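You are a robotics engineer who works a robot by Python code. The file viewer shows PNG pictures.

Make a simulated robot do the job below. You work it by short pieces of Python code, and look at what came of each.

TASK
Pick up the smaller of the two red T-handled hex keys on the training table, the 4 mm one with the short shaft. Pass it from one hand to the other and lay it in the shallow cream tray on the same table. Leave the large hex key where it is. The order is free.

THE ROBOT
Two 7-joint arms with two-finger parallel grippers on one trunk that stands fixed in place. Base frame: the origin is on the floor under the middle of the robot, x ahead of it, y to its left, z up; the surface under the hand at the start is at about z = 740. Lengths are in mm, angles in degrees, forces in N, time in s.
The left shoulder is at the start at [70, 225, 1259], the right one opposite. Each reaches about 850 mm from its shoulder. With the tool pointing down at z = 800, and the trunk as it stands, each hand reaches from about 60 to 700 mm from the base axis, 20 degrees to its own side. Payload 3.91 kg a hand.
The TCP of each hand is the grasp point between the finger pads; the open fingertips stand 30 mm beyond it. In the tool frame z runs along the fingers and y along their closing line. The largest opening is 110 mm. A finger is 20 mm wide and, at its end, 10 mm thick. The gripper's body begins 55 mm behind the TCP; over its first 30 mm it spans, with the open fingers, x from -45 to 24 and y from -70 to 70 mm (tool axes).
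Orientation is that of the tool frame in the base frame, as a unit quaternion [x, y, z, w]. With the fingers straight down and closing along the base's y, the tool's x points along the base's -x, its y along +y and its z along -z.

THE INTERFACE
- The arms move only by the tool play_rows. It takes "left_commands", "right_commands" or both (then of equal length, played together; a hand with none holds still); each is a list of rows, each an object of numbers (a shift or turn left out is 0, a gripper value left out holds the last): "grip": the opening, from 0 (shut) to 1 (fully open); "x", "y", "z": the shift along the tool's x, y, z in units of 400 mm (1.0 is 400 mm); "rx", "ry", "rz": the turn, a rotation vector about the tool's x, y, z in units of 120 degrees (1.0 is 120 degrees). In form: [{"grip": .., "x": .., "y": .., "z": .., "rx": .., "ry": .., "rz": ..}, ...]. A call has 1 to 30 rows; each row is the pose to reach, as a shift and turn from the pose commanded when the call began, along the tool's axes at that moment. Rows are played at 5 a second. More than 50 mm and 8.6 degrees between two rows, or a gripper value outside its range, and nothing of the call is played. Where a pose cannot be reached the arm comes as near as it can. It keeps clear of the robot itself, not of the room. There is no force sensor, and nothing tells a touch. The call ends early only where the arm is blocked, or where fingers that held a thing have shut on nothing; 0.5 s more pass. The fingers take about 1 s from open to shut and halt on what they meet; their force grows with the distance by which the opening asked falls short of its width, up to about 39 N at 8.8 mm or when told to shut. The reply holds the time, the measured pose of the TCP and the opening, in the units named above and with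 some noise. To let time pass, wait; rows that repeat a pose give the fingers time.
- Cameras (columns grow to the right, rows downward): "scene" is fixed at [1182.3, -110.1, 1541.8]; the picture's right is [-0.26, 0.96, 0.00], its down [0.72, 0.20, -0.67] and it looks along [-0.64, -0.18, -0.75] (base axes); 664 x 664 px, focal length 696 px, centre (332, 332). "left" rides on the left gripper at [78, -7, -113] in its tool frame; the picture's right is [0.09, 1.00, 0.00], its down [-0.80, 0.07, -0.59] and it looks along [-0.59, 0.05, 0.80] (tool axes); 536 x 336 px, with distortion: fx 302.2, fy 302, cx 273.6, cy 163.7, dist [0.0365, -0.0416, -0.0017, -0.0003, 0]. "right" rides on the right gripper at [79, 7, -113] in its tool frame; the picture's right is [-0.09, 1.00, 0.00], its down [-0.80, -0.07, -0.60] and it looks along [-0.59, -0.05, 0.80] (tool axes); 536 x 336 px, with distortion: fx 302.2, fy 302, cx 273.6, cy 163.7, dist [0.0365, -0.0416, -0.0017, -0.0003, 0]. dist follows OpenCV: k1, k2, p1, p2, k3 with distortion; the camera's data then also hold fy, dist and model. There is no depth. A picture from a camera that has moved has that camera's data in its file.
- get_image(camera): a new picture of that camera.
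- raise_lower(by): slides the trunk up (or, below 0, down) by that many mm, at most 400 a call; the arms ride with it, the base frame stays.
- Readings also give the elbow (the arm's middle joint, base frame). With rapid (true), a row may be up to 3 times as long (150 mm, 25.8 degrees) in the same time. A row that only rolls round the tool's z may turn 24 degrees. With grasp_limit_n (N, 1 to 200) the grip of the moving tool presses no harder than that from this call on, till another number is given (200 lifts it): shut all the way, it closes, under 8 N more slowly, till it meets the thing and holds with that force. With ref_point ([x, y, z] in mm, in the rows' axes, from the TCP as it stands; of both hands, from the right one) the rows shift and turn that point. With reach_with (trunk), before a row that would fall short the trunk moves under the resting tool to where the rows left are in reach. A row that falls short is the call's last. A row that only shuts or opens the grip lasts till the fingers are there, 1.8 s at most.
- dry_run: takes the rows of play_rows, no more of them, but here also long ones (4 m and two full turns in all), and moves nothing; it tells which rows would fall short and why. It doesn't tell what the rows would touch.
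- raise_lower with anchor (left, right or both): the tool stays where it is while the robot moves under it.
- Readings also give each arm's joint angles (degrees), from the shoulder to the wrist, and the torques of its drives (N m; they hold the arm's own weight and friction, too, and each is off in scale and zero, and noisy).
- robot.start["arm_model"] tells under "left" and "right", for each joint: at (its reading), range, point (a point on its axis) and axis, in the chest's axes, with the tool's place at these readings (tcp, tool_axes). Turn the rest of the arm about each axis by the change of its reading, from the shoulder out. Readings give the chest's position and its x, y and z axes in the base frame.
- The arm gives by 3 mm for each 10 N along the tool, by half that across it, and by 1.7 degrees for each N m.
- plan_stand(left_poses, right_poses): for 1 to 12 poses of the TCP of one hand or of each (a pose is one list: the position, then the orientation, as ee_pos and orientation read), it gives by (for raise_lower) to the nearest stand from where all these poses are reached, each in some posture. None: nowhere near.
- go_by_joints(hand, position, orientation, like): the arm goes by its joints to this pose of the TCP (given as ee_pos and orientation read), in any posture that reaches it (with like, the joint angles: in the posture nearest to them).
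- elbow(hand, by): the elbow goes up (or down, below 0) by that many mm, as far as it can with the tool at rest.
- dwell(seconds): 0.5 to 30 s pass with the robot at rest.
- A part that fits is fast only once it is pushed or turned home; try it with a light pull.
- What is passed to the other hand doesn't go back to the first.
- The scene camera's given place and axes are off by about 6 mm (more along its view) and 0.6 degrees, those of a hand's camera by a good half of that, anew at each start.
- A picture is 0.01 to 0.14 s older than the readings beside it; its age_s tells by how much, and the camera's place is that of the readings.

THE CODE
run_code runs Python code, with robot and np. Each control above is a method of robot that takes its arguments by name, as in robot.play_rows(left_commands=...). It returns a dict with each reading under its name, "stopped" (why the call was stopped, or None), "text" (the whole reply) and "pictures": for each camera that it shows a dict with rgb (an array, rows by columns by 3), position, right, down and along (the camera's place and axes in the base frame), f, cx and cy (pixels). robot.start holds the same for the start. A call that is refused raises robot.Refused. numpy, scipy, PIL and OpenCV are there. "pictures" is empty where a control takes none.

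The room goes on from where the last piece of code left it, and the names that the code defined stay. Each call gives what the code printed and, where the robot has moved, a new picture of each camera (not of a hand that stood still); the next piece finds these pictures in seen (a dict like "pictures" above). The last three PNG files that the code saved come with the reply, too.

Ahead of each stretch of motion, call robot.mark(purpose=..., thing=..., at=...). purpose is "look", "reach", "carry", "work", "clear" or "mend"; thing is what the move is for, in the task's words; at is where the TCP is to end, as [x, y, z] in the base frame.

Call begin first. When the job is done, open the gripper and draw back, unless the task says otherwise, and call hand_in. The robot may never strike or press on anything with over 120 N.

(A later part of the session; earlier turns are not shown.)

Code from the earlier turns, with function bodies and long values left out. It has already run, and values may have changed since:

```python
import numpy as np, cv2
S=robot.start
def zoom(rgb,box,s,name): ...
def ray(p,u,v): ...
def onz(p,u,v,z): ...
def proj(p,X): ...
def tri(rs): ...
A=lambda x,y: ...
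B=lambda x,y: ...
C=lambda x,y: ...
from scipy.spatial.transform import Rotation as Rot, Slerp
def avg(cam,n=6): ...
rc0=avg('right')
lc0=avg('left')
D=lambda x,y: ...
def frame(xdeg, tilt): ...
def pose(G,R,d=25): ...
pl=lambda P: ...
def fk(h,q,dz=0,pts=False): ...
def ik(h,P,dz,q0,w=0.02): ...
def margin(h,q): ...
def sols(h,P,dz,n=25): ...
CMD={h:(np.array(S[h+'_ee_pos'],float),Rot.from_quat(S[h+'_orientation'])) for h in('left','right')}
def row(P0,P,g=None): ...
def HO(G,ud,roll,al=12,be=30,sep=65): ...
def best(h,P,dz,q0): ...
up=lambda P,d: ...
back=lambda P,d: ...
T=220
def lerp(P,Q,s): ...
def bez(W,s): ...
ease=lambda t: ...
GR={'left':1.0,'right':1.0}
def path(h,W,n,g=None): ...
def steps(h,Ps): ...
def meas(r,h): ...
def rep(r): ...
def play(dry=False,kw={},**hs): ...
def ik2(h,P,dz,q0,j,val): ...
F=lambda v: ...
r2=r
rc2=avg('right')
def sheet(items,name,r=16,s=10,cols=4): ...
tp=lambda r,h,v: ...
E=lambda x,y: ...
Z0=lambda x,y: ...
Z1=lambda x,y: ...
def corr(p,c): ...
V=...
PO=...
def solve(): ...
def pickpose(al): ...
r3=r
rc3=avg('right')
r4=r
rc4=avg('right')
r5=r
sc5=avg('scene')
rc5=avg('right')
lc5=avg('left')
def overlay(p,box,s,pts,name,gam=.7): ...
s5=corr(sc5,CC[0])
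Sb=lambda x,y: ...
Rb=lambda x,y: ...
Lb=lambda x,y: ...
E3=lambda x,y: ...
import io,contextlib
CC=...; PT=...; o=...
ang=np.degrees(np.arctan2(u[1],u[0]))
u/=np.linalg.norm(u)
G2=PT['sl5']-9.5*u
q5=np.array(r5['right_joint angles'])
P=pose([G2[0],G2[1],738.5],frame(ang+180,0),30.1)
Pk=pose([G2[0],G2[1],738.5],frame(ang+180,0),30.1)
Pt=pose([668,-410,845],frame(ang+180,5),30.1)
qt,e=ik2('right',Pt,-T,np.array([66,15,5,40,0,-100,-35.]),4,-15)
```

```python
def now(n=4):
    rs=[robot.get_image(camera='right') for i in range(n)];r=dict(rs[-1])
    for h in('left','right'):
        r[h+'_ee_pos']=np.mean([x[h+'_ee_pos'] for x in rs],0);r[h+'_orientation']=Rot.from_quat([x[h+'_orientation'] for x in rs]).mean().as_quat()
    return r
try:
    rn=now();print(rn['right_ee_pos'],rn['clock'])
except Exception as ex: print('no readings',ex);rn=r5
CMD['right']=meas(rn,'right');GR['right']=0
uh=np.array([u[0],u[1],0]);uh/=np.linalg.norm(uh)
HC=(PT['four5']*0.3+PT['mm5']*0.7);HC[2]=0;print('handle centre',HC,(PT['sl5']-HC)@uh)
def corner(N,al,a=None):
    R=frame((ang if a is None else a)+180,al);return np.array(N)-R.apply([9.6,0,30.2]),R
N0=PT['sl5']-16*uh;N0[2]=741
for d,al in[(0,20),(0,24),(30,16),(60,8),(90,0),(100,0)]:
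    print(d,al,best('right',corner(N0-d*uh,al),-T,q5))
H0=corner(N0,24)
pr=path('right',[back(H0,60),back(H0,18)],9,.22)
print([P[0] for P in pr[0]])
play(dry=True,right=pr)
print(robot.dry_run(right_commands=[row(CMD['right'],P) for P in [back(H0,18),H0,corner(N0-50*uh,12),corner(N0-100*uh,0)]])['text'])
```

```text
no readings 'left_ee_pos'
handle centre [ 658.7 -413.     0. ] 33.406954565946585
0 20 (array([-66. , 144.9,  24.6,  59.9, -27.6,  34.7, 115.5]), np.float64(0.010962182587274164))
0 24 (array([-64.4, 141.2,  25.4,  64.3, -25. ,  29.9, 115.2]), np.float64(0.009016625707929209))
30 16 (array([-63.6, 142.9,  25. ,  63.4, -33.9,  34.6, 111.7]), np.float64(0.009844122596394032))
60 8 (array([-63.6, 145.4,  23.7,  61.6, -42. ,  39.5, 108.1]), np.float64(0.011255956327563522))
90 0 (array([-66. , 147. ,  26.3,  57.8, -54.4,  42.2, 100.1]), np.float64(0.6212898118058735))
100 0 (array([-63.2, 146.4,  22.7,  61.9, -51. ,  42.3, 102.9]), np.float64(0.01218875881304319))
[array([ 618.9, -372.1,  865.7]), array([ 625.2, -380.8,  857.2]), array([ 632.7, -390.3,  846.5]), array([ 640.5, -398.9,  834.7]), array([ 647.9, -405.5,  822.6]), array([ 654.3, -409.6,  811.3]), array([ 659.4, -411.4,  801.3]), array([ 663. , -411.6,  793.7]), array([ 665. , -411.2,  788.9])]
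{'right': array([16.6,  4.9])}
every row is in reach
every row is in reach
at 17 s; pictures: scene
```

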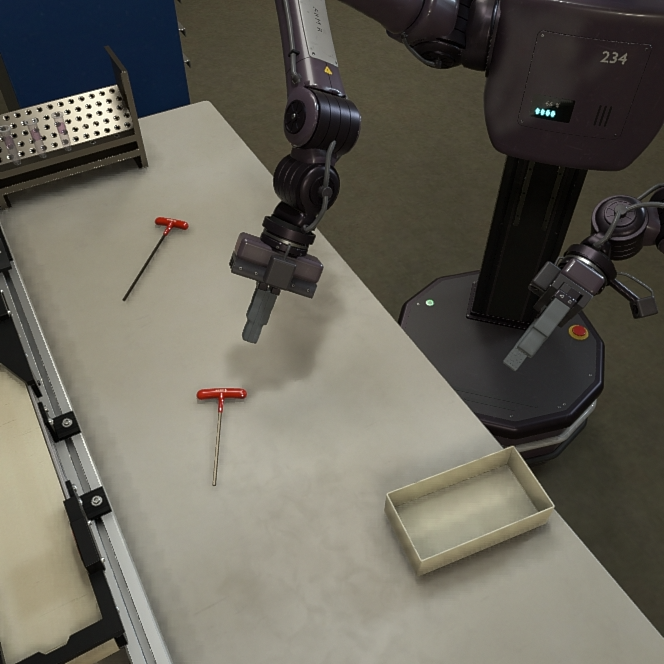

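```python
pr=path('right',[up(back(H0,20),40),up(H0,17)],9,.22)
robot.mark(purpose='mend',thing='small red 4 mm hex key',at=F(pr[0][-1][0]))
r=play(right=pr);r6=r
rc6=avg('right',3);sc6=avg('scene',3)
overlay(corr(rc6,CC[1]),(170,20,390,240),5,[PT[n] for n in('four5','mm5','sl5','tip5')],'a.png')
```

```text
stopped None clock 19.5 chest [4.0, -1.1, 1037.5]
left [572.7 -16.1 890.5] err [ 1.9 -0.4  1.1] [0. 0. 0.] open 96.0 [59.7, 36.4, -62.6, 114.6, -35.6, -49.3, 17.1] [289.5, 386.2, 920.1]
right [ 671.2 -410.2  789.2] err [-0.8 -1.2 -0.3] [ 0.3 -0.   0.1] open 23.9 [-63.1, 137.8, 31.4, 65.8, -32.5, 28.4, 109.6] [283.5, -421.3, 1125.6]
at 19 s; pictures: scene, right, a.png
```

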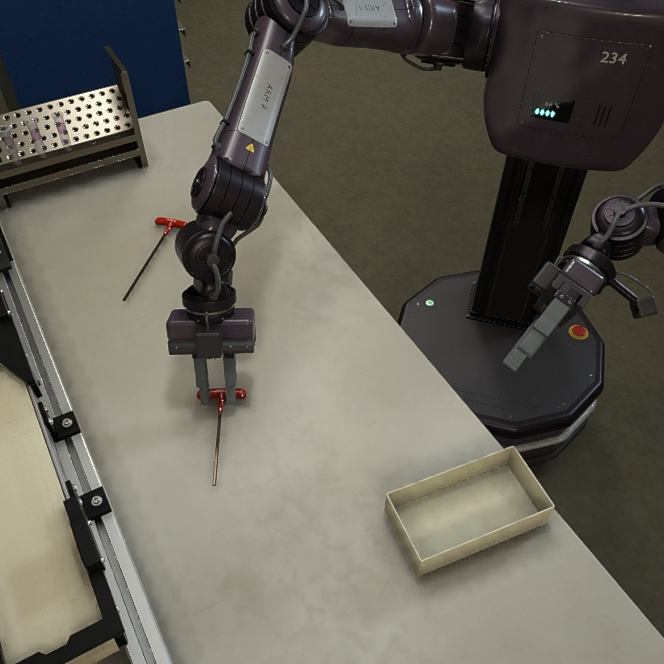

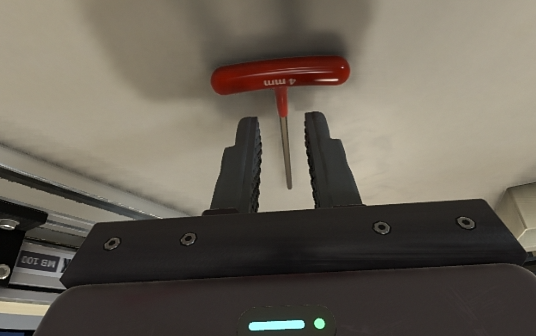

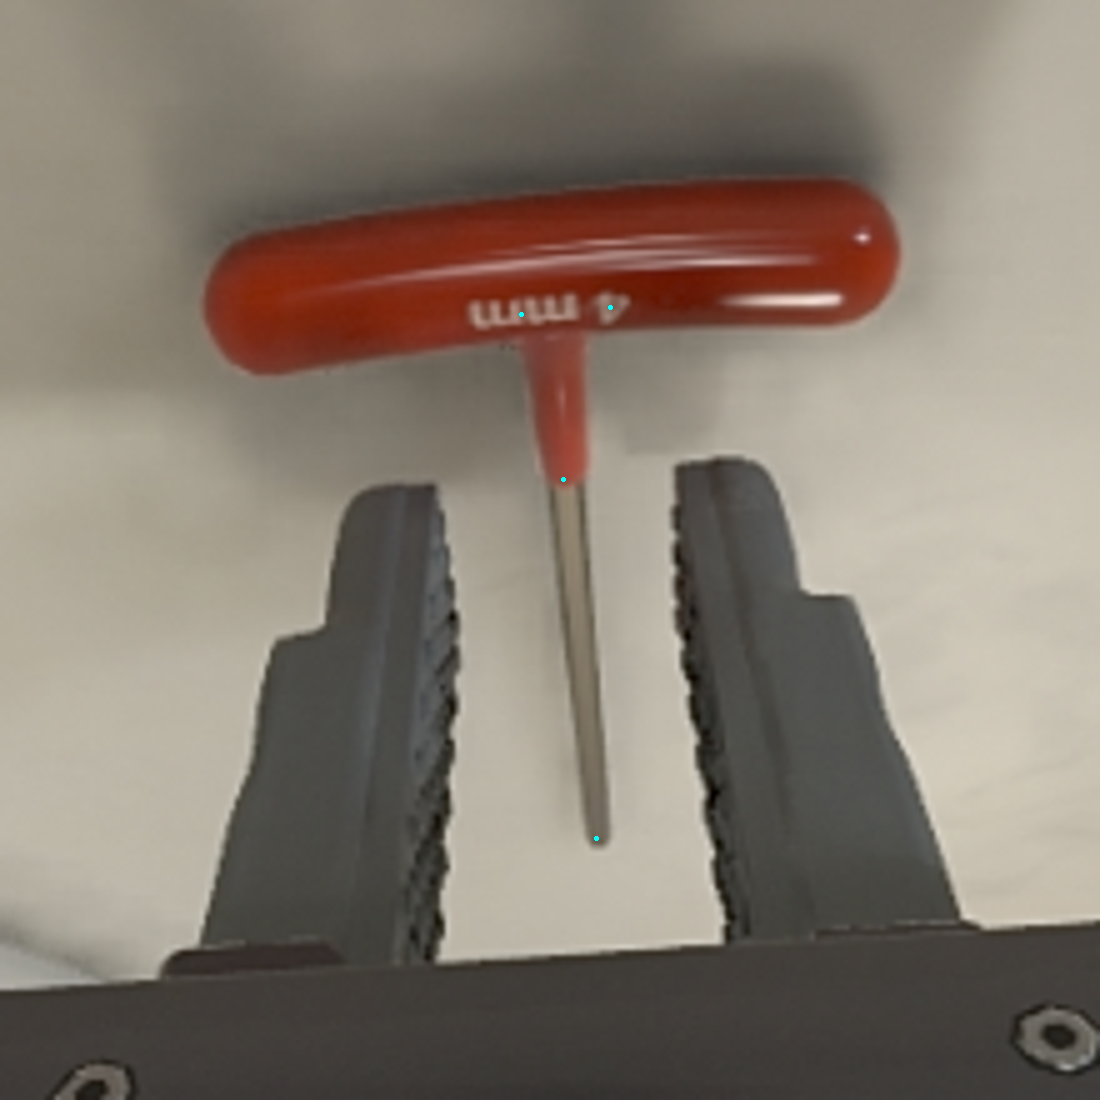

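```python
CMD['right']=meas(r6,'right')
Ps=[lerp(CMD['right'],H0,s) for s in(.35,.75,1)]
n=13
Ps+=[corner(N0-125*ease((i+1)/n)*uh,24*(1-ease((i+1)/n))) for i in range(n)]
pr=(Ps,[None]*len(Ps))
t=play(dry=True,right=pr)
if 'every row' in t:
    robot.mark(purpose='mend',thing='small red 4 mm hex key',at=F(Ps[-1][0]))
    r=play(right=pr);r7=r
    rc7=avg('right',3);sc7=avg('scene',3);lc7=avg('left',3)
    zoom(rc7['rgb'],(170,20,390,240),5,'a.png');zoom(sc7['rgb'],(170,290,290,420),9,'b.png')
    print([tp(r7,'right',[x,0,30.2]) for x in(9.6,-9.6)],r7['right_joint torques'])
```

```text
{'right': array([11.4,  2.4])}
every row is in reach
stopped None clock 23.1 chest [3.7, -1.0, 1037.5]
left [572.6 -16.1 890.6] err [ 1.8 -0.4  1.2] [0. 0. 0.] open 96.0 [59.7, 36.4, -62.6, 114.6, -35.6, -49.3, 17.1] [289.5, 386.2, 920.1]
right [ 567.6 -442.4  771.7] err [ 2.5 -0.4  0.5] [-0.3 -0.2 -0.3] open 23.9 [-57.3, 142.3, 20.1, 71.0, -50.0, 38.1, 104.6] [285.4, -403.8, 1152.6]
[array([ 558.5, -445.4,  741.5]), array([ 576.9, -439.8,  741.5])] [16.11, 4.3, 4.54, -4.95, -0.04, -0.03, -0.08]
at 23 s; pictures: scene, right, a.png, b.png
```

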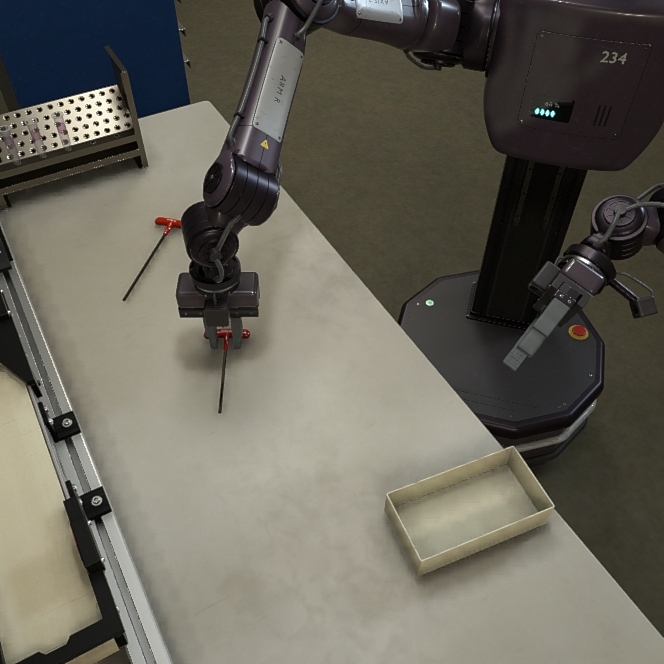

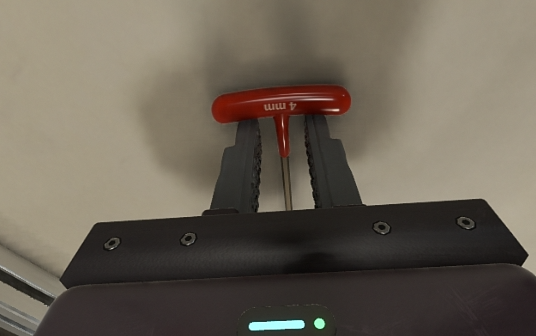

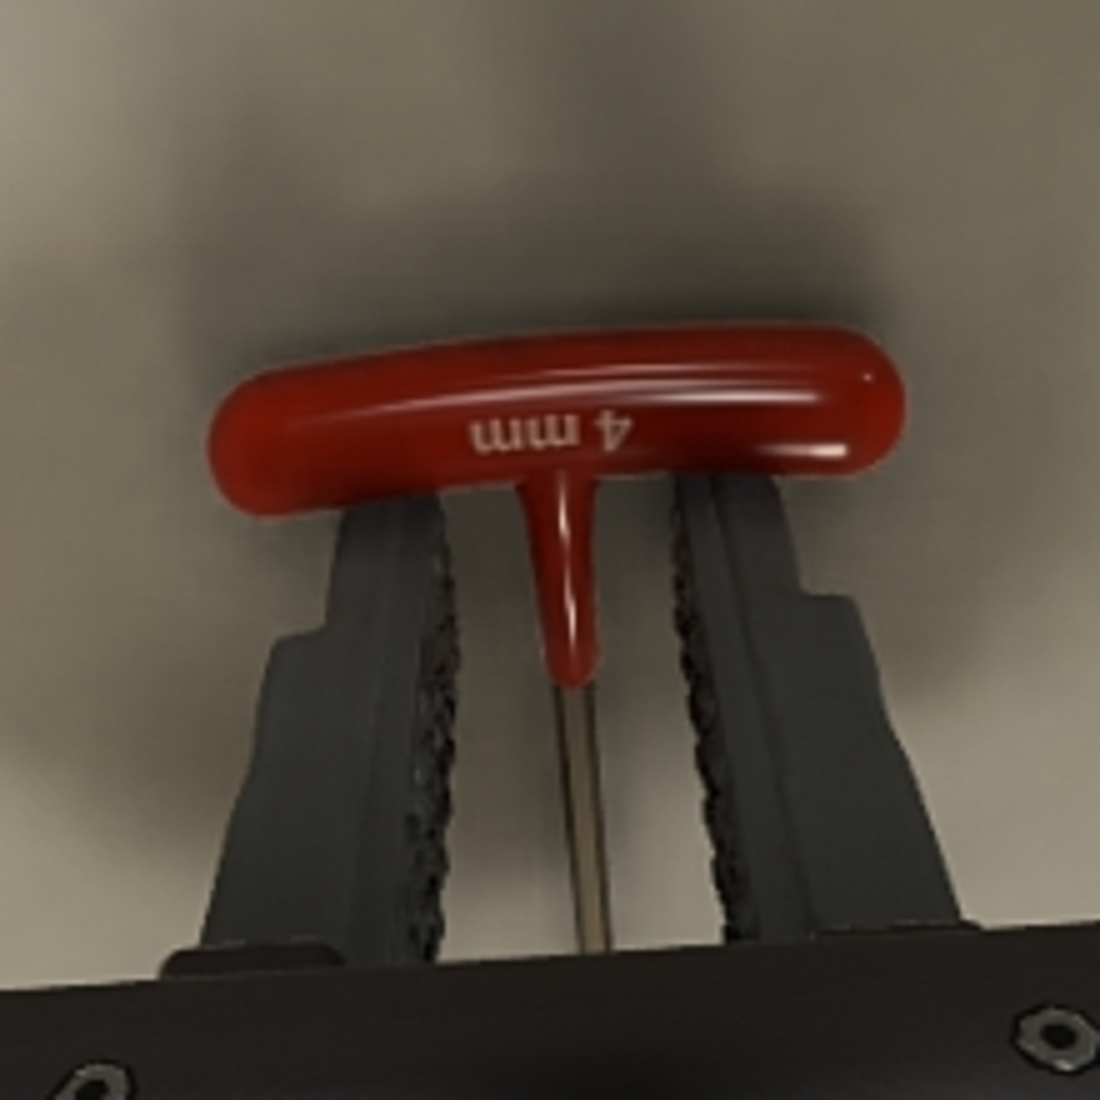

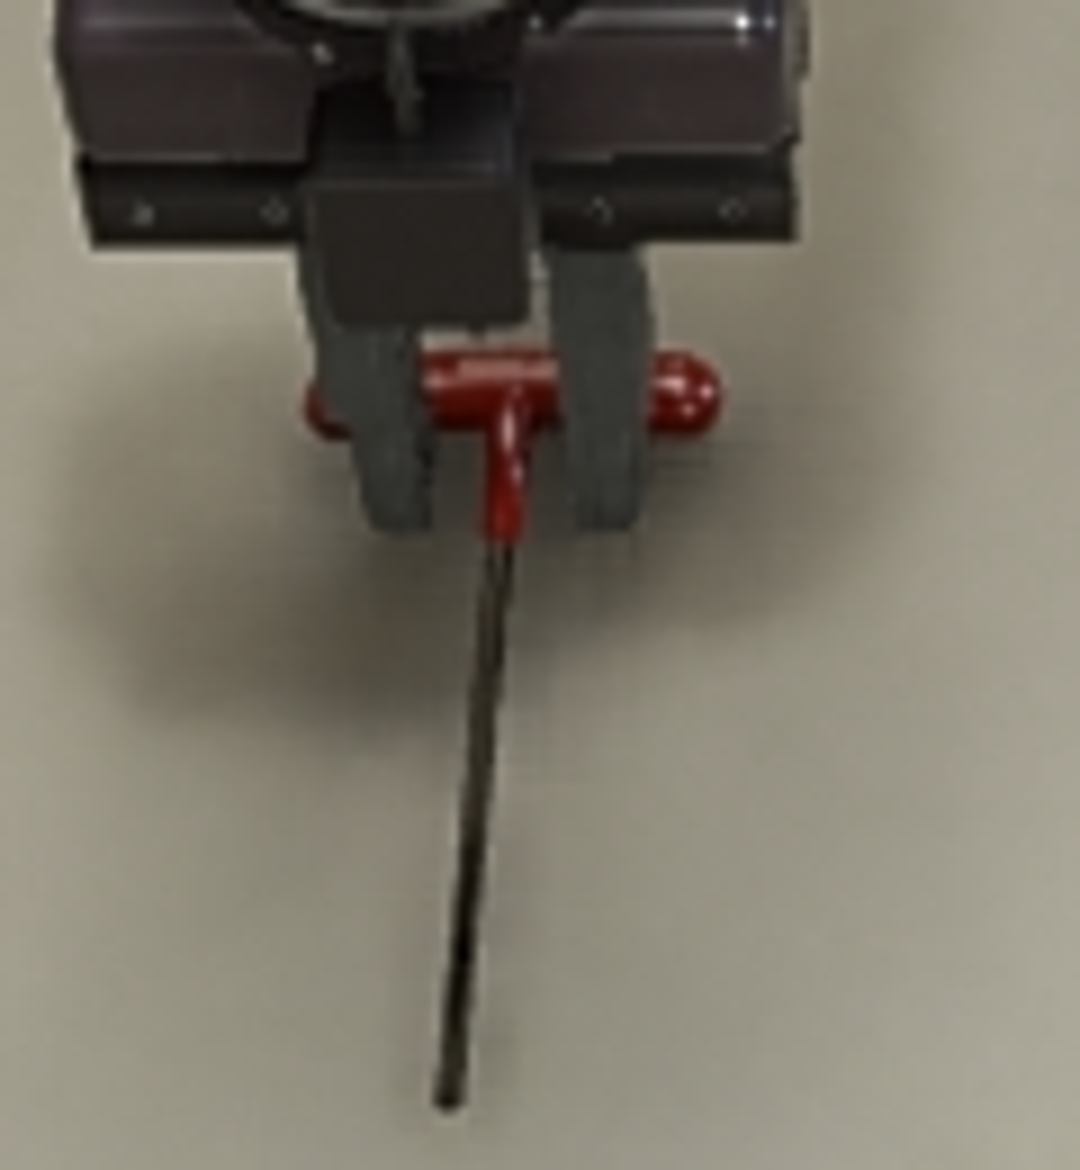

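```python
CMD['right']=meas(r7,'right');P7=CMD['right']
P=(P7[0]+8*uh+[0,0,-3.6],P7[1])
robot.mark(purpose='mend',thing='small red 4 mm hex key',at=F(P[0]))
r=play(right=([(P7[0]+5*uh+[0,0,-.8],P7[1]),(P7[0]+8*uh+[0,0,-2.4],P7[1]),P],[.19,.16,.16]));r8=r
print([tp(r8,'right',[x,0,30.2]) for x in(9.6,-9.6)],r8['right_joint torques'])
rc8=avg('right',3);sc8=avg('scene',3)
zoom(rc8['rgb'],(170,20,390,240),5,'a.png');zoom(sc8['rgb'],(170,290,290,420),9,'b.png')
```

```text
stopped None clock 24.0 chest [4.1, -1.4, 1039.4]
left [572.2 -15.9 890.8] err [ 1.4 -0.2  1.4] [0. 0. 0.] open 96.0 [59.7, 36.4, -62.7, 114.5, -35.5, -49.3, 17.0] [289.5, 386.2, 920.1]
right [ 572.3 -438.9  770.8] err [-2.9  1.1  2.7] [ 0.1  0.4 -0. ] open 17.8 [-59.0, 143.7, 20.5, 68.7, -49.8, 39.5, 104.6] [289.2, -395.0, 1146.1]
[array([ 563. , -441.8,  740.6]), array([ 581.4, -436.2,  740.6])] [15.71, 4.26, 4.85, -4.61, 0.76, -0.33, 0.02]
at 24 s; pictures: scene, right, a.png, b.png
```

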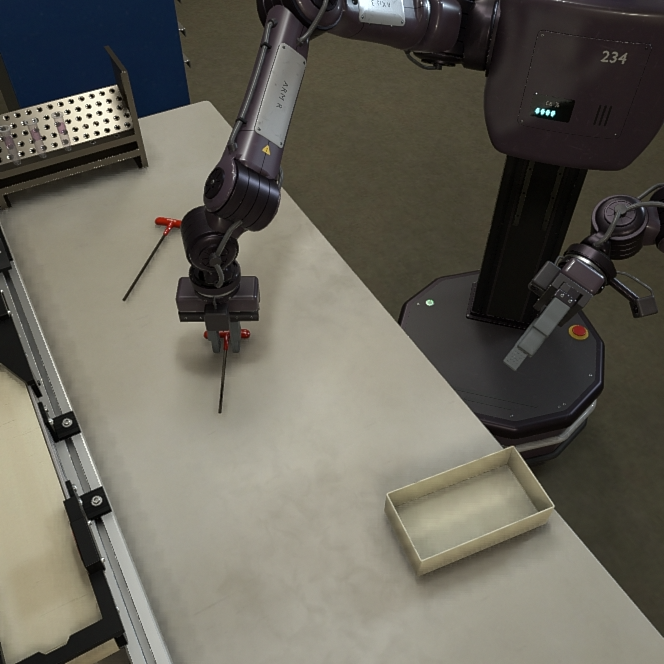

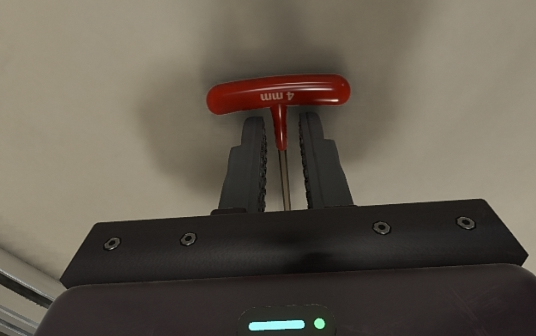

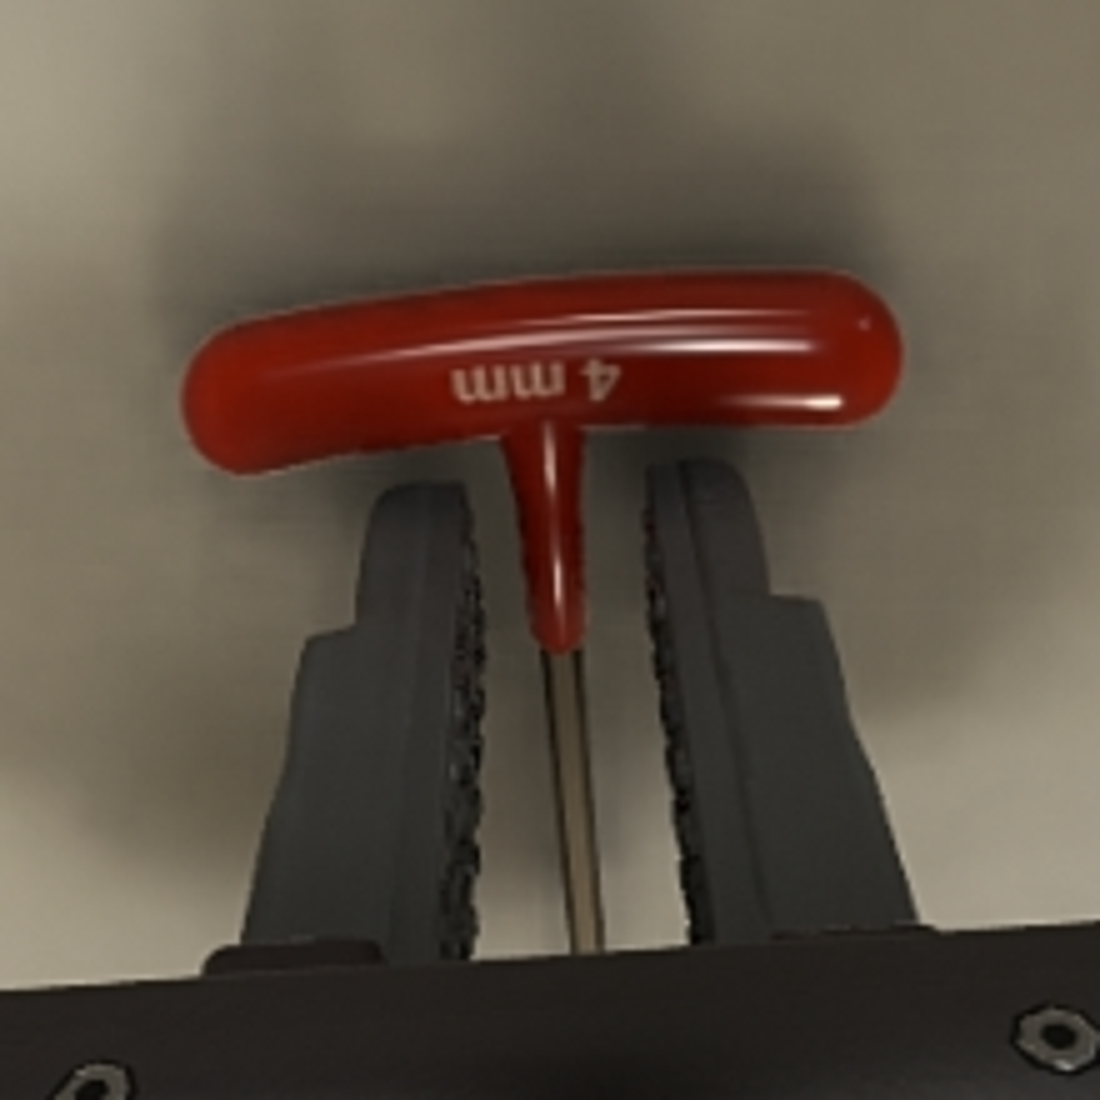

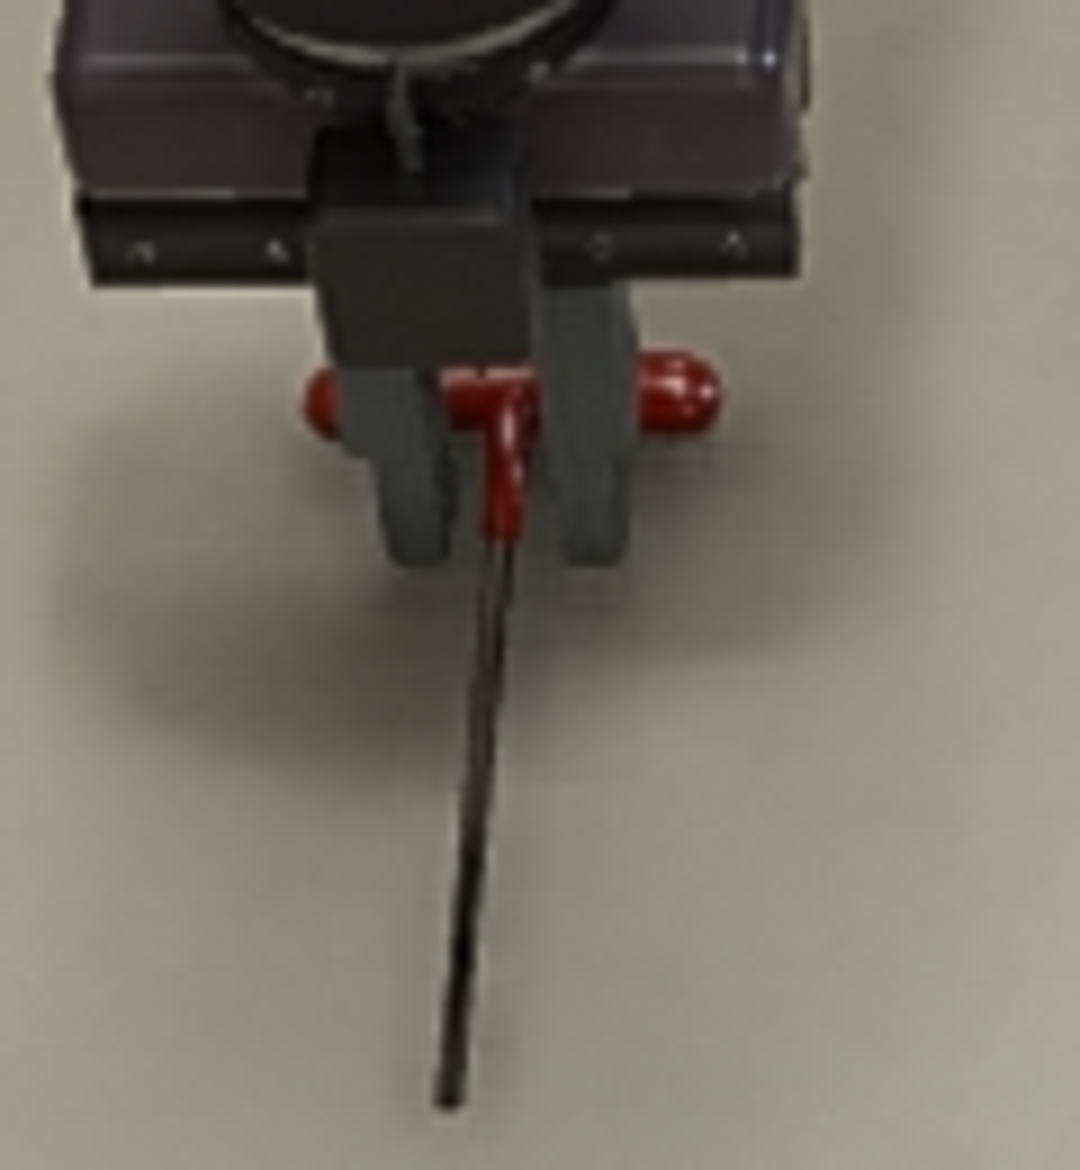

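```python
def campose(p):
    M=np.c_[p['right'],p['down'],p['along']];return np.array(p['position']),Rot.from_matrix(M)
MT={}
for h,prs in(('right',[(rc0,S),(rc5,r5),(rc2,r2),(rc3,r3),(rc6,r6)]),('left',[(lc0,S),(lc5,r5),(lc7,r7),(lc5,r4),(lc7,r6)])):
    ts=[];Rs=[]
    for p,rr in prs:
        X,R=meas(rr,h);c,Q=campose(p);ts.append(R.inv().apply(c-X));Rs.append((R.inv()*Q).as_quat())
    print(h,np.array(ts));MT[h]=(np.median(ts,0),Rot.from_quat(Rs).mean())
def handpose(p,h):
    c,Q=campose(p);R=Q*MT[h][1].inv();return c-R.apply(MT[h][0]),R
rc8b=avg('right',4)
for n,p in(('4',rc4),('7',rc7),('8',rc8),('8b',rc8b)):
    X,R=handpose(p,'right');print(n,X,[X+R.apply([x,0,30.2]) for x in(9.6,-9.6)])
Sc=lambda x,y:np.array([170+x/9-.5,290+y/9-.5])
for p,px in((rc7,E3(572,676)),(rc8,E3(559,641))):
    Xs,e=tri([ray(corr(sc8,CC[0]),*Sc(502,540)),ray(corr(p,CC[1]),*px)]);X,R=handpose(p,'right');print(Xs,e,R.inv().apply(Xs-X))
```

```text
right [[  79.6    6.7 -113.1]
 [  79.6    7.6 -110.8]
 [  80.     7.5 -112.3]
 [  79.5    7.3 -111.8]
 [  78.4    7.2 -111. ]]
left [[  81.    -6.6 -112.6]
 [  80.6  -10.  -112. ]
 [  80.7  -10.  -112.1]
 [  80.7  -10.  -111.6]
 [  80.6  -10.  -112.2]]
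4 [ 614.9 -529.6  772. ] [array([ 611.2, -527.3,  740.7]), array([ 627. , -537.7,  743.9])]
7 [ 567.2 -441.4  771.9] [array([ 558.1, -444.3,  741.7]), array([ 576.4, -438.7,  741.7])]
8 [ 573.6 -438.4  769.9] [array([ 564.3, -441.3,  739.7]), array([ 582.7, -435.7,  739.6])]
8b [ 573.6 -438.4  769.9] [array([ 564.3, -441.3,  739.7]), array([ 582.7, -435.7,  739.6])]
[ 581.  -437.4  744.4] [np.float64(0.44532377737257395), np.float64(0.44532377737241957)] [-14.3  -0.1  27.6]
[ 581.3 -437.3  744.8] [np.float64(0.4277802802471727), np.float64(0.4277802802469765)] [-7.8 -1.1 25. ]
at 24 s; pictures: none, as the robot has not moved
```

```python
CMD['right']=handpose(rc8,'right');P8=CMD['right']
P=(P8[0]+[0.2,-0.6,-1.6],P8[1])
robot.mark(purpose='mend',thing='small red 4 mm hex key',at=F(P[0]))
r=play(right=([P,P],[.16,0.]),kw=dict(grasp_limit_n=15));r9=r
rc9=avg('right',3);sc9=avg('scene',3)
print(handpose(rc9,'right')[0],r9['right_joint torques'])
def redstat(p):
    a=np.asarray(p['rgb'],float);m=((a[...,0]>1.8*a[...,1])&(a[...,0]>45));m[:,:150]=0;m[150:]=0
    m=cv2.morphologyEx(m.astype(np.uint8),cv2.MORPH_CLOSE,np.ones((13,13)));m=cv2.morphologyEx(m,cv2.MORPH_OPEN,np.ones((1,25)))
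    y,x=np.nonzero(m);return np.round([x.mean(),y.mean(),len(x),np.polyfit(x,y,1)[0]*57.3],2).tolist()
print(redstat(rc8),redstat(rc9))
zoom(rc9['rgb'],(170,20,390,240),5,'a.png');zoom(sc9['rgb'],(170,290,290,420),9,'b.png')
```

```text
stopped None clock 25.6 chest [3.5, -0.2, 1038.6]
left [571.3 -15.6 890.5] err [0.5 0.1 1.1] [0. 0. 0.] open 96.0 [59.7, 36.4, -62.7, 114.5, -35.5, -49.3, 17.0] [289.5, 386.2, 920.1]
right [ 574.6 -440.   769.9] err [ 0.8 -1.   1.6] [-0.1 -0.2  0.2] open 5.8 [-59.3, 143.8, 20.5, 68.3, -49.6, 39.5, 104.4] [287.1, -392.1, 1147.5]
[ 575.5 -439.4  769.3] [12.92, 4.19, 3.8, -4.6, 0.42, -0.33, 0.0]
[278.82, 92.25, 4179.0, -4.17] [280.03, 89.28, 4250.0, -4.46]
at 26 s; pictures: scene, right, a.png, b.png
```

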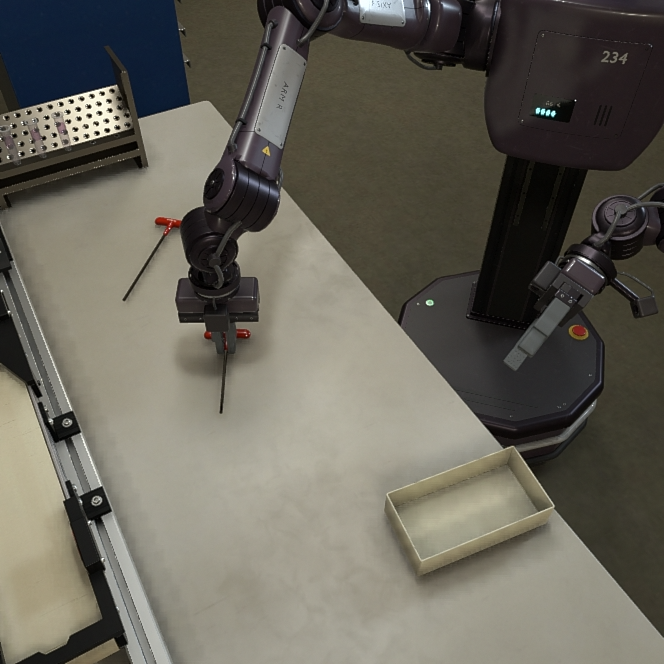

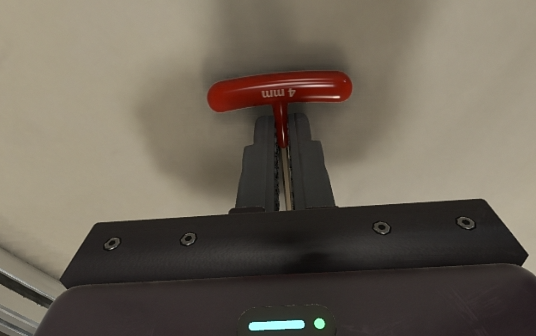

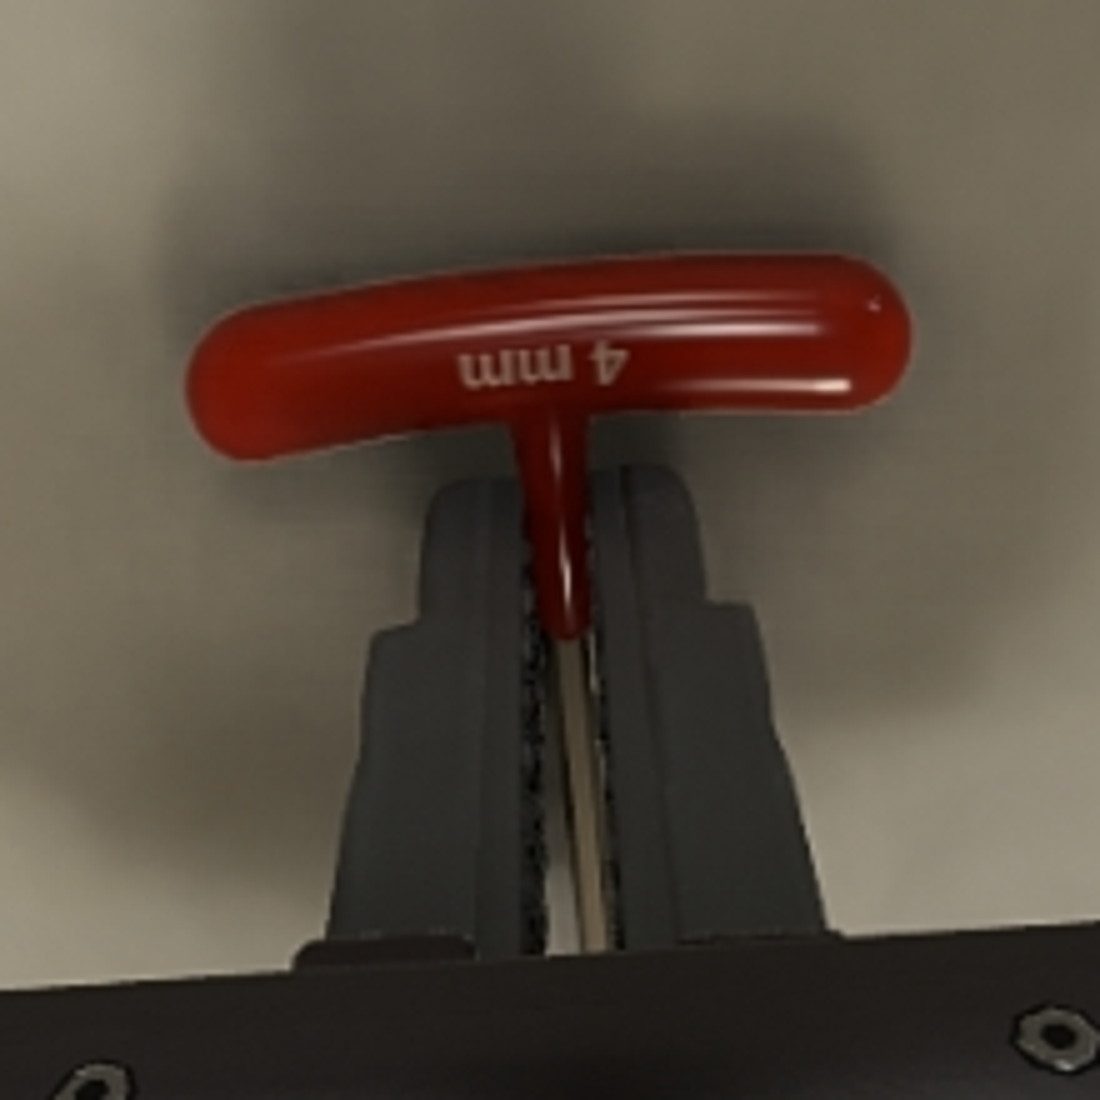

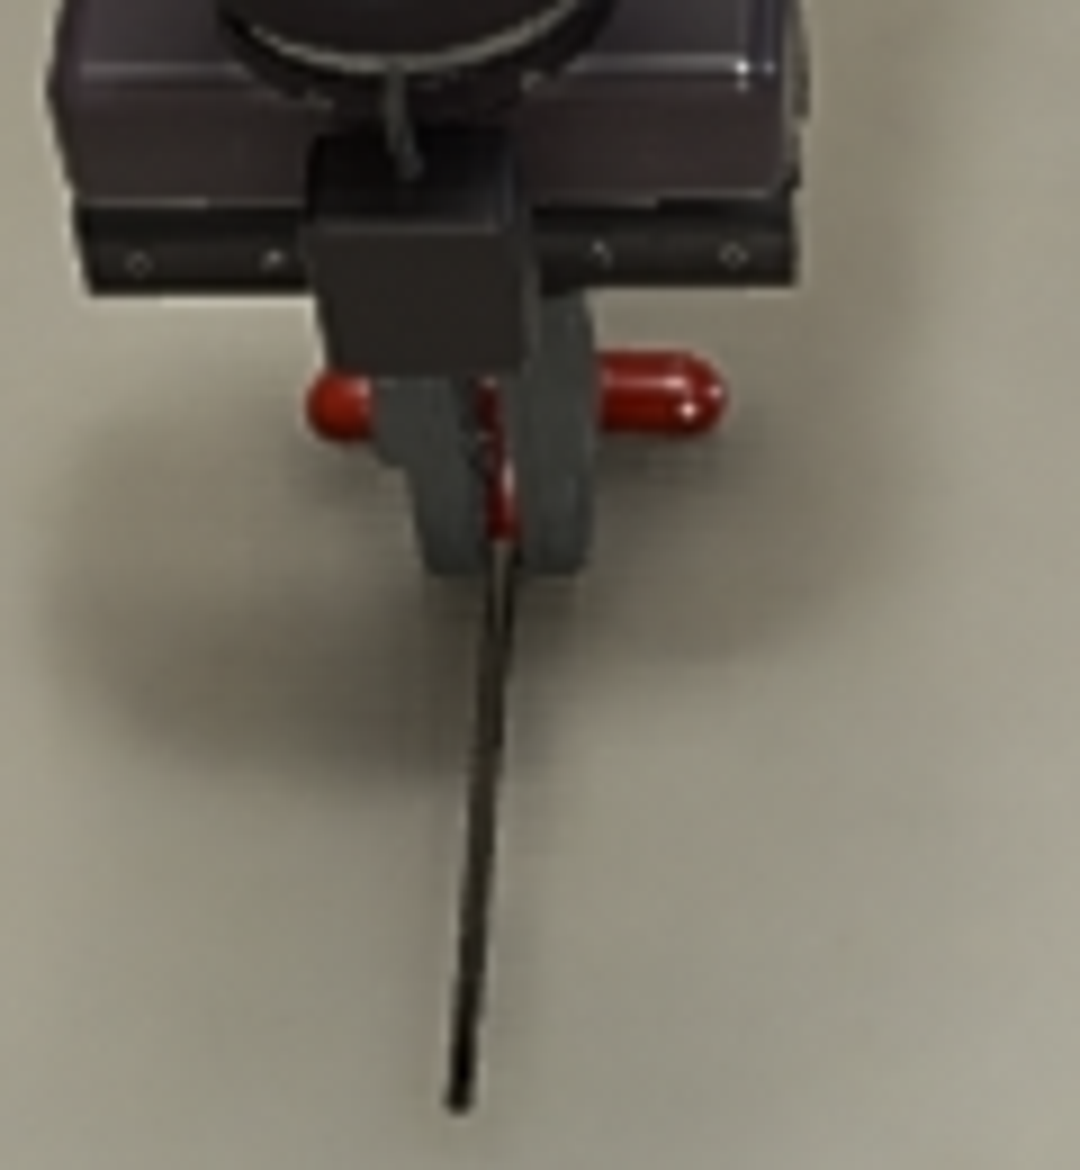

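```python
import time
CMD['right']=(np.array([575.,-439.7,768.3]),handpose(rc9,'right')[1]);P9=CMD['right']
pr=path('right',[up(P9,26)],4)
robot.mark(purpose='mend',thing='small red 4 mm hex key',at=F(pr[0][-1][0]))
r=play(right=pr);r10=r
print(redstat(rc9))
for i in range(4):
    g=robot.get_image(camera='right');print(g['text'][:80],redstat(g['pictures']['right']));time.sleep(.5)
rc10=g['pictures']['right'];sc10=avg('scene',1);lc10=avg('left',1)
zoom(rc10['rgb'],(170,20,390,240),5,'a.png');zoom(sc10['rgb'],(170,280,290,410),9,'b.png')
```

```text
stopped None clock 26.6 chest [5.6, -0.8, 1038.2]
left [572.8 -15.8 888.8] err [ 2.  -0.1 -0.6] [0. 0. 0.] open 96.0 [59.7, 36.4, -62.6, 114.6, -35.6, -49.3, 17.1] [289.5, 386.2, 920.1]
right [ 574.9 -439.4  793.5] err [-0.1  0.3 -0.8] [ 0.1 -0.   0.1] open 6.1 [-56.0, 144.0, 19.7, 69.3, -51.6, 40.9, 103.5] [284.4, -396.1, 1162.6]
[280.03, 89.28, 4250.0, -4.46]
taken [280.22, 89.2, 4215.0, -4.33]
taken [280.18, 89.2, 4212.0, -4.32]
taken [280.19, 89.21, 4210.0, -4.33]
taken [280.19, 89.19, 4216.0, -4.32]
at 27 s; pictures: scene, right, a.png, b.png
```

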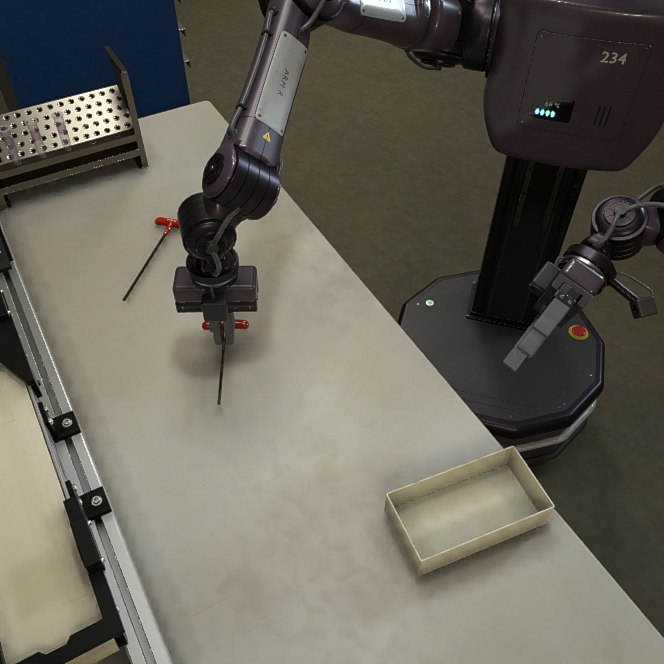

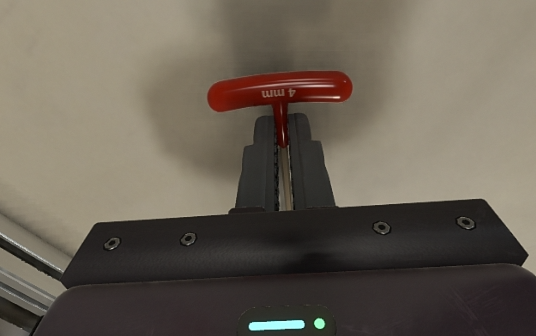

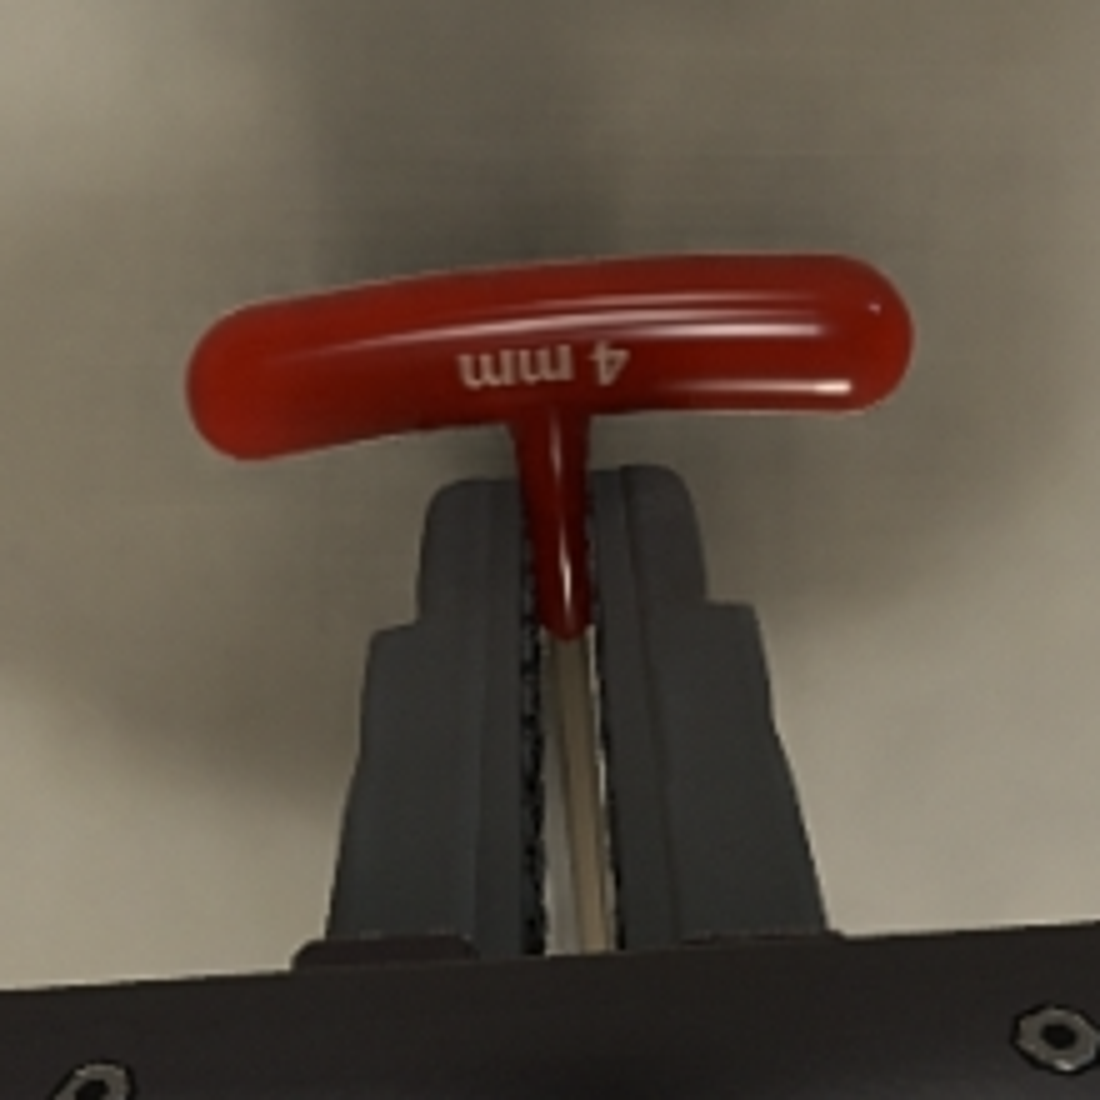

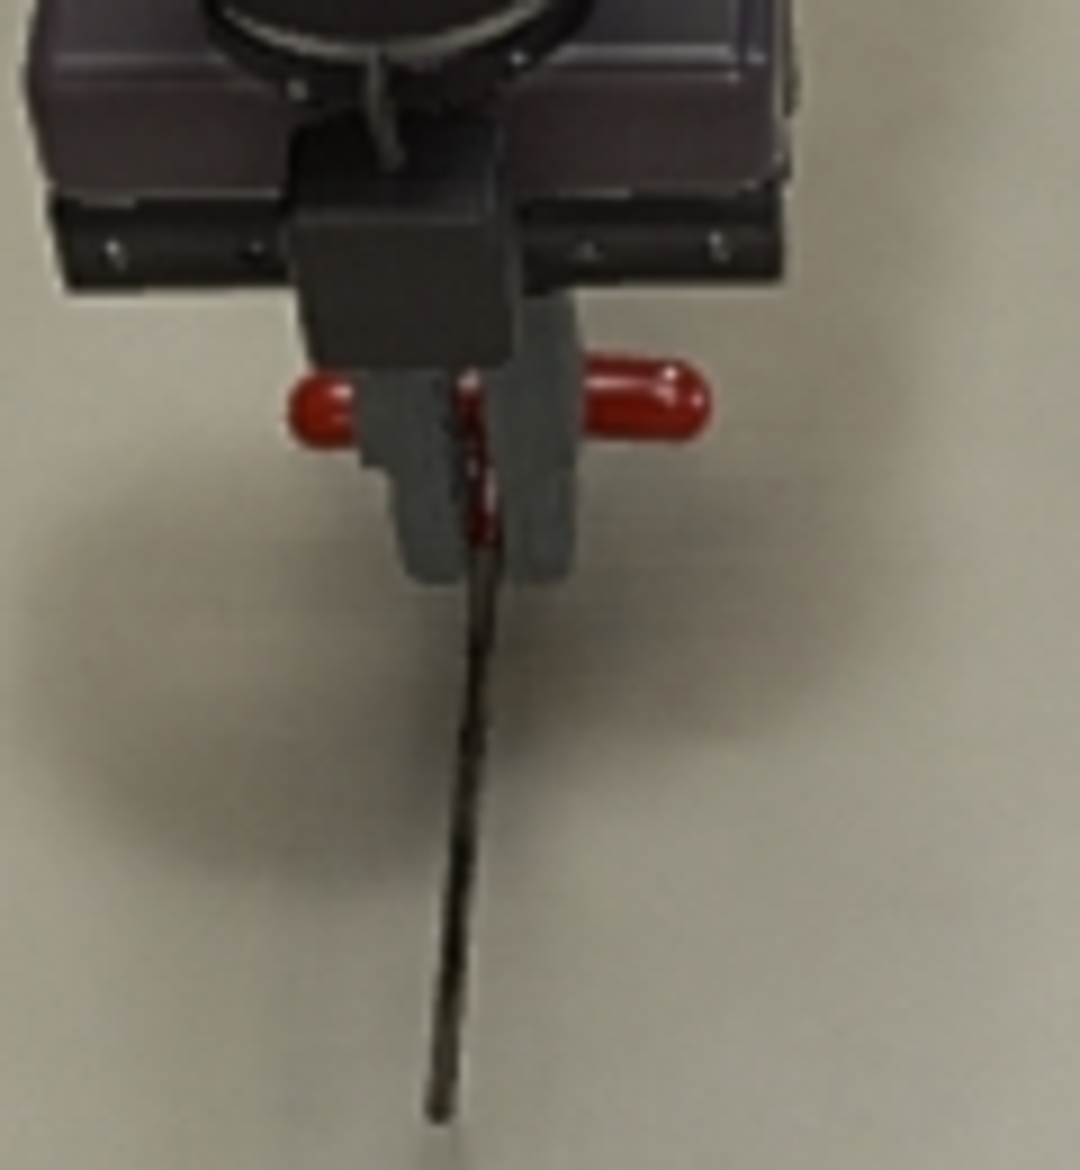

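```python
CMD['right']=meas(r10,'right');P10=CMD['right'];CMD['left']=(np.array([572.3,-15.9,890.4]),meas(r10,'left')[1])
KR={'tip':np.array([-116.7,0,29.]),'sleeve':np.array([-6.3,0,24.5])}
def HO2(G,ud,roll,be=32,sep=68,d=18.5):
    G=np.array(G,float);u=np.array([np.cos(np.radians(ud)),np.sin(np.radians(ud)),0]);Q=Rot.from_rotvec(-u*np.radians(roll))
    return pose(G,Q*frame(ud+180,2.4),24.3),pose(G+u*sep,Q*frame(ud,be),d)
place=pose([733,-26,757],frame(127.8,26.5),18.5)
for G,ud,roll in[([660,-140,865],95,55),([655,-145,860],100,50),([660,-140,865],100,55)]:
    PR,PL=HO2(G,ud,roll)
    print(best('right',PR,-T,np.array([-55,135,34,100,-28,0,50.])),best('left',PL,-T,np.array(r10['left_joint angles'])))
    Rr=[PR,PR,PR,back(PR,70),back(PR,70),back(PR,70)];Ll=[CMD['left'],back(PL,35),PL,PL,up(place,70),place]
    print(robot.dry_run(right_commands=[row(CMD['right'],P) for P in Rr],left_commands=[row(CMD['left'],P,.25) for P in Ll])['text'])
print(best('left',place,-T,np.array([60,-10,0,30,-30,-60,0.])),best('left',up(place,70),-T,np.array([60,-10,0,30,-30,-60,0.])))
```

```text
(array([-57.1, 143. ,  48.6, 106.3, -33. , -27.1,  55.7]), np.float64(0.0063254247171400995)) (array([ 64.2,  22.9, -63.5,  91.9, -35.9, -40.3,  13.6]), np.float64(0.00024089368872980656))
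every row is in reach
(array([-55.4, 141.1,  47.2, 105. , -31.7, -17.8,  50.5]), np.float64(0.005532078207877034)) (array([ 63. ,  18.9, -60.1,  91.3, -43.6, -46.9,  21.6]), np.float64(6.140984017039904e-05))
every row is in reach
(array([-55.9, 140.8,  45.9, 106.6, -26.9, -23.4,  49. ]), np.float64(0.005500075000846745)) (array([ 63.5,  21.5, -63.8,  93.6, -35.4, -47.5,  16.4]), np.float64(0.0005755375649388113))
every row is in reach
(array([ 68.5, -11.8,  -1.9,  23.3, -39.4, -66.8,  -1.3]), np.float64(0.004597964579346118)) (array([ 74.8, -12. ,   1.7,  23.3, -47.5, -72.8,   6.5]), np.float64(0.0036428484646283056))
at 27 s; pictures: scene
```

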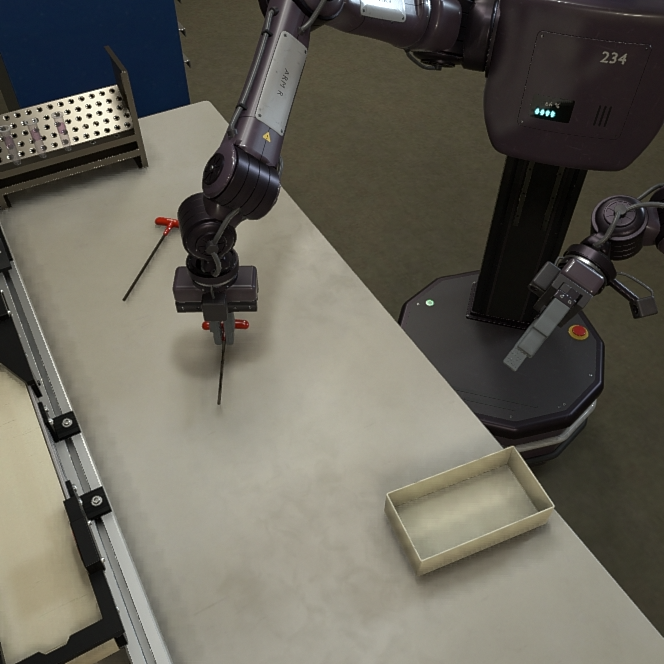

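```python
PR,PL=HO2([660,-140,860],100,55)
M=lerp(P10,PR,.5);M=(M[0]+[0,0,-8],M[1])
print([ (P[0]+P[1].apply(KR['tip'])).round() for P in [lerp(P10,M,s) for s in(.3,.6,1)]+[lerp(M,PR,s) for s in(.25,.5,.75,1)]])
robot.mark(purpose='carry',thing='small red 4 mm hex key',at=F(PR[0]))
pr=path('right',[M],12);print(steps('right',pr[0]))
r=play(right=pr)
st=redstat(robot.get_image(camera='right')['pictures']['right']);print(st)
if not r['stopped'] and abs(st[1]-89.2)<1.2 and abs(st[2]-4215)<200:
    pr=path('right',[PR],12)
    r=play(right=pr)
r11=r;rc11=avg('right',3);sc11=avg('scene',3);lc11=avg('left',3);print(redstat(rc11))
zoom(rc11['rgb'],(170,20,390,240),5,'a.png');zoom(sc11['rgb'],(370,290,590,460),5,'b.png');zoom(lc11['rgb'],(120,0,420,220),4,'c.png')
```

```text
[array([ 690., -340.,  786.]), array([ 689., -277.,  804.]), array([ 680., -196.,  824.]), array([ 671., -148.,  837.]), array([ 661., -104.,  847.]), array([650., -63., 855.]), array([640., -25., 860.])]
(np.float64(16.941114840173103), np.float64(5.343759401177128))
stopped None clock 30.1 chest [5.4, -0.4, 1038.2]
left [572.8 -15.5 888.6] err [ 0.5  0.4 -1.8] [0. 0. 0.] open 96.0 [59.7, 36.4, -62.6, 114.6, -35.6, -49.3, 17.1] [289.5, 386.2, 920.1]
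right [ 607.1 -292.7  824.1] err [-0.6 -0.8 -1.6] [ 0.2 -0.1 -0.3] open 6.1 [-49.3, 139.3, 35.0, 99.5, -45.7, -1.3, 87.5] [258.8, -412.7, 1181.3]
[280.11, 89.37, 4207.0, -4.36]
stopped None clock 33.1 chest [5.2, -0.4, 1037.4]
left [571.9 -14.6 889.8] err [-0.4  1.3 -0.6] [0. 0. 0.] open 96.0 [59.8, 36.4, -62.5, 114.6, -35.8, -49.3, 17.2] [292.1, 388.8, 919.2]
right [ 640.8 -145.9  871.5] err [ 0.2 -1.4 -2.4] [ 0.1 -0.2 -0.3] open 6.1 [-54.3, 142.1, 42.8, 107.6, -24.9, -24.2, 50.7] [279.4, -397.9, 1168.1]
[278.9, 89.75, 4260.0, -4.37]
at 33 s; pictures: scene, right, a.png, b.png, c.png
```

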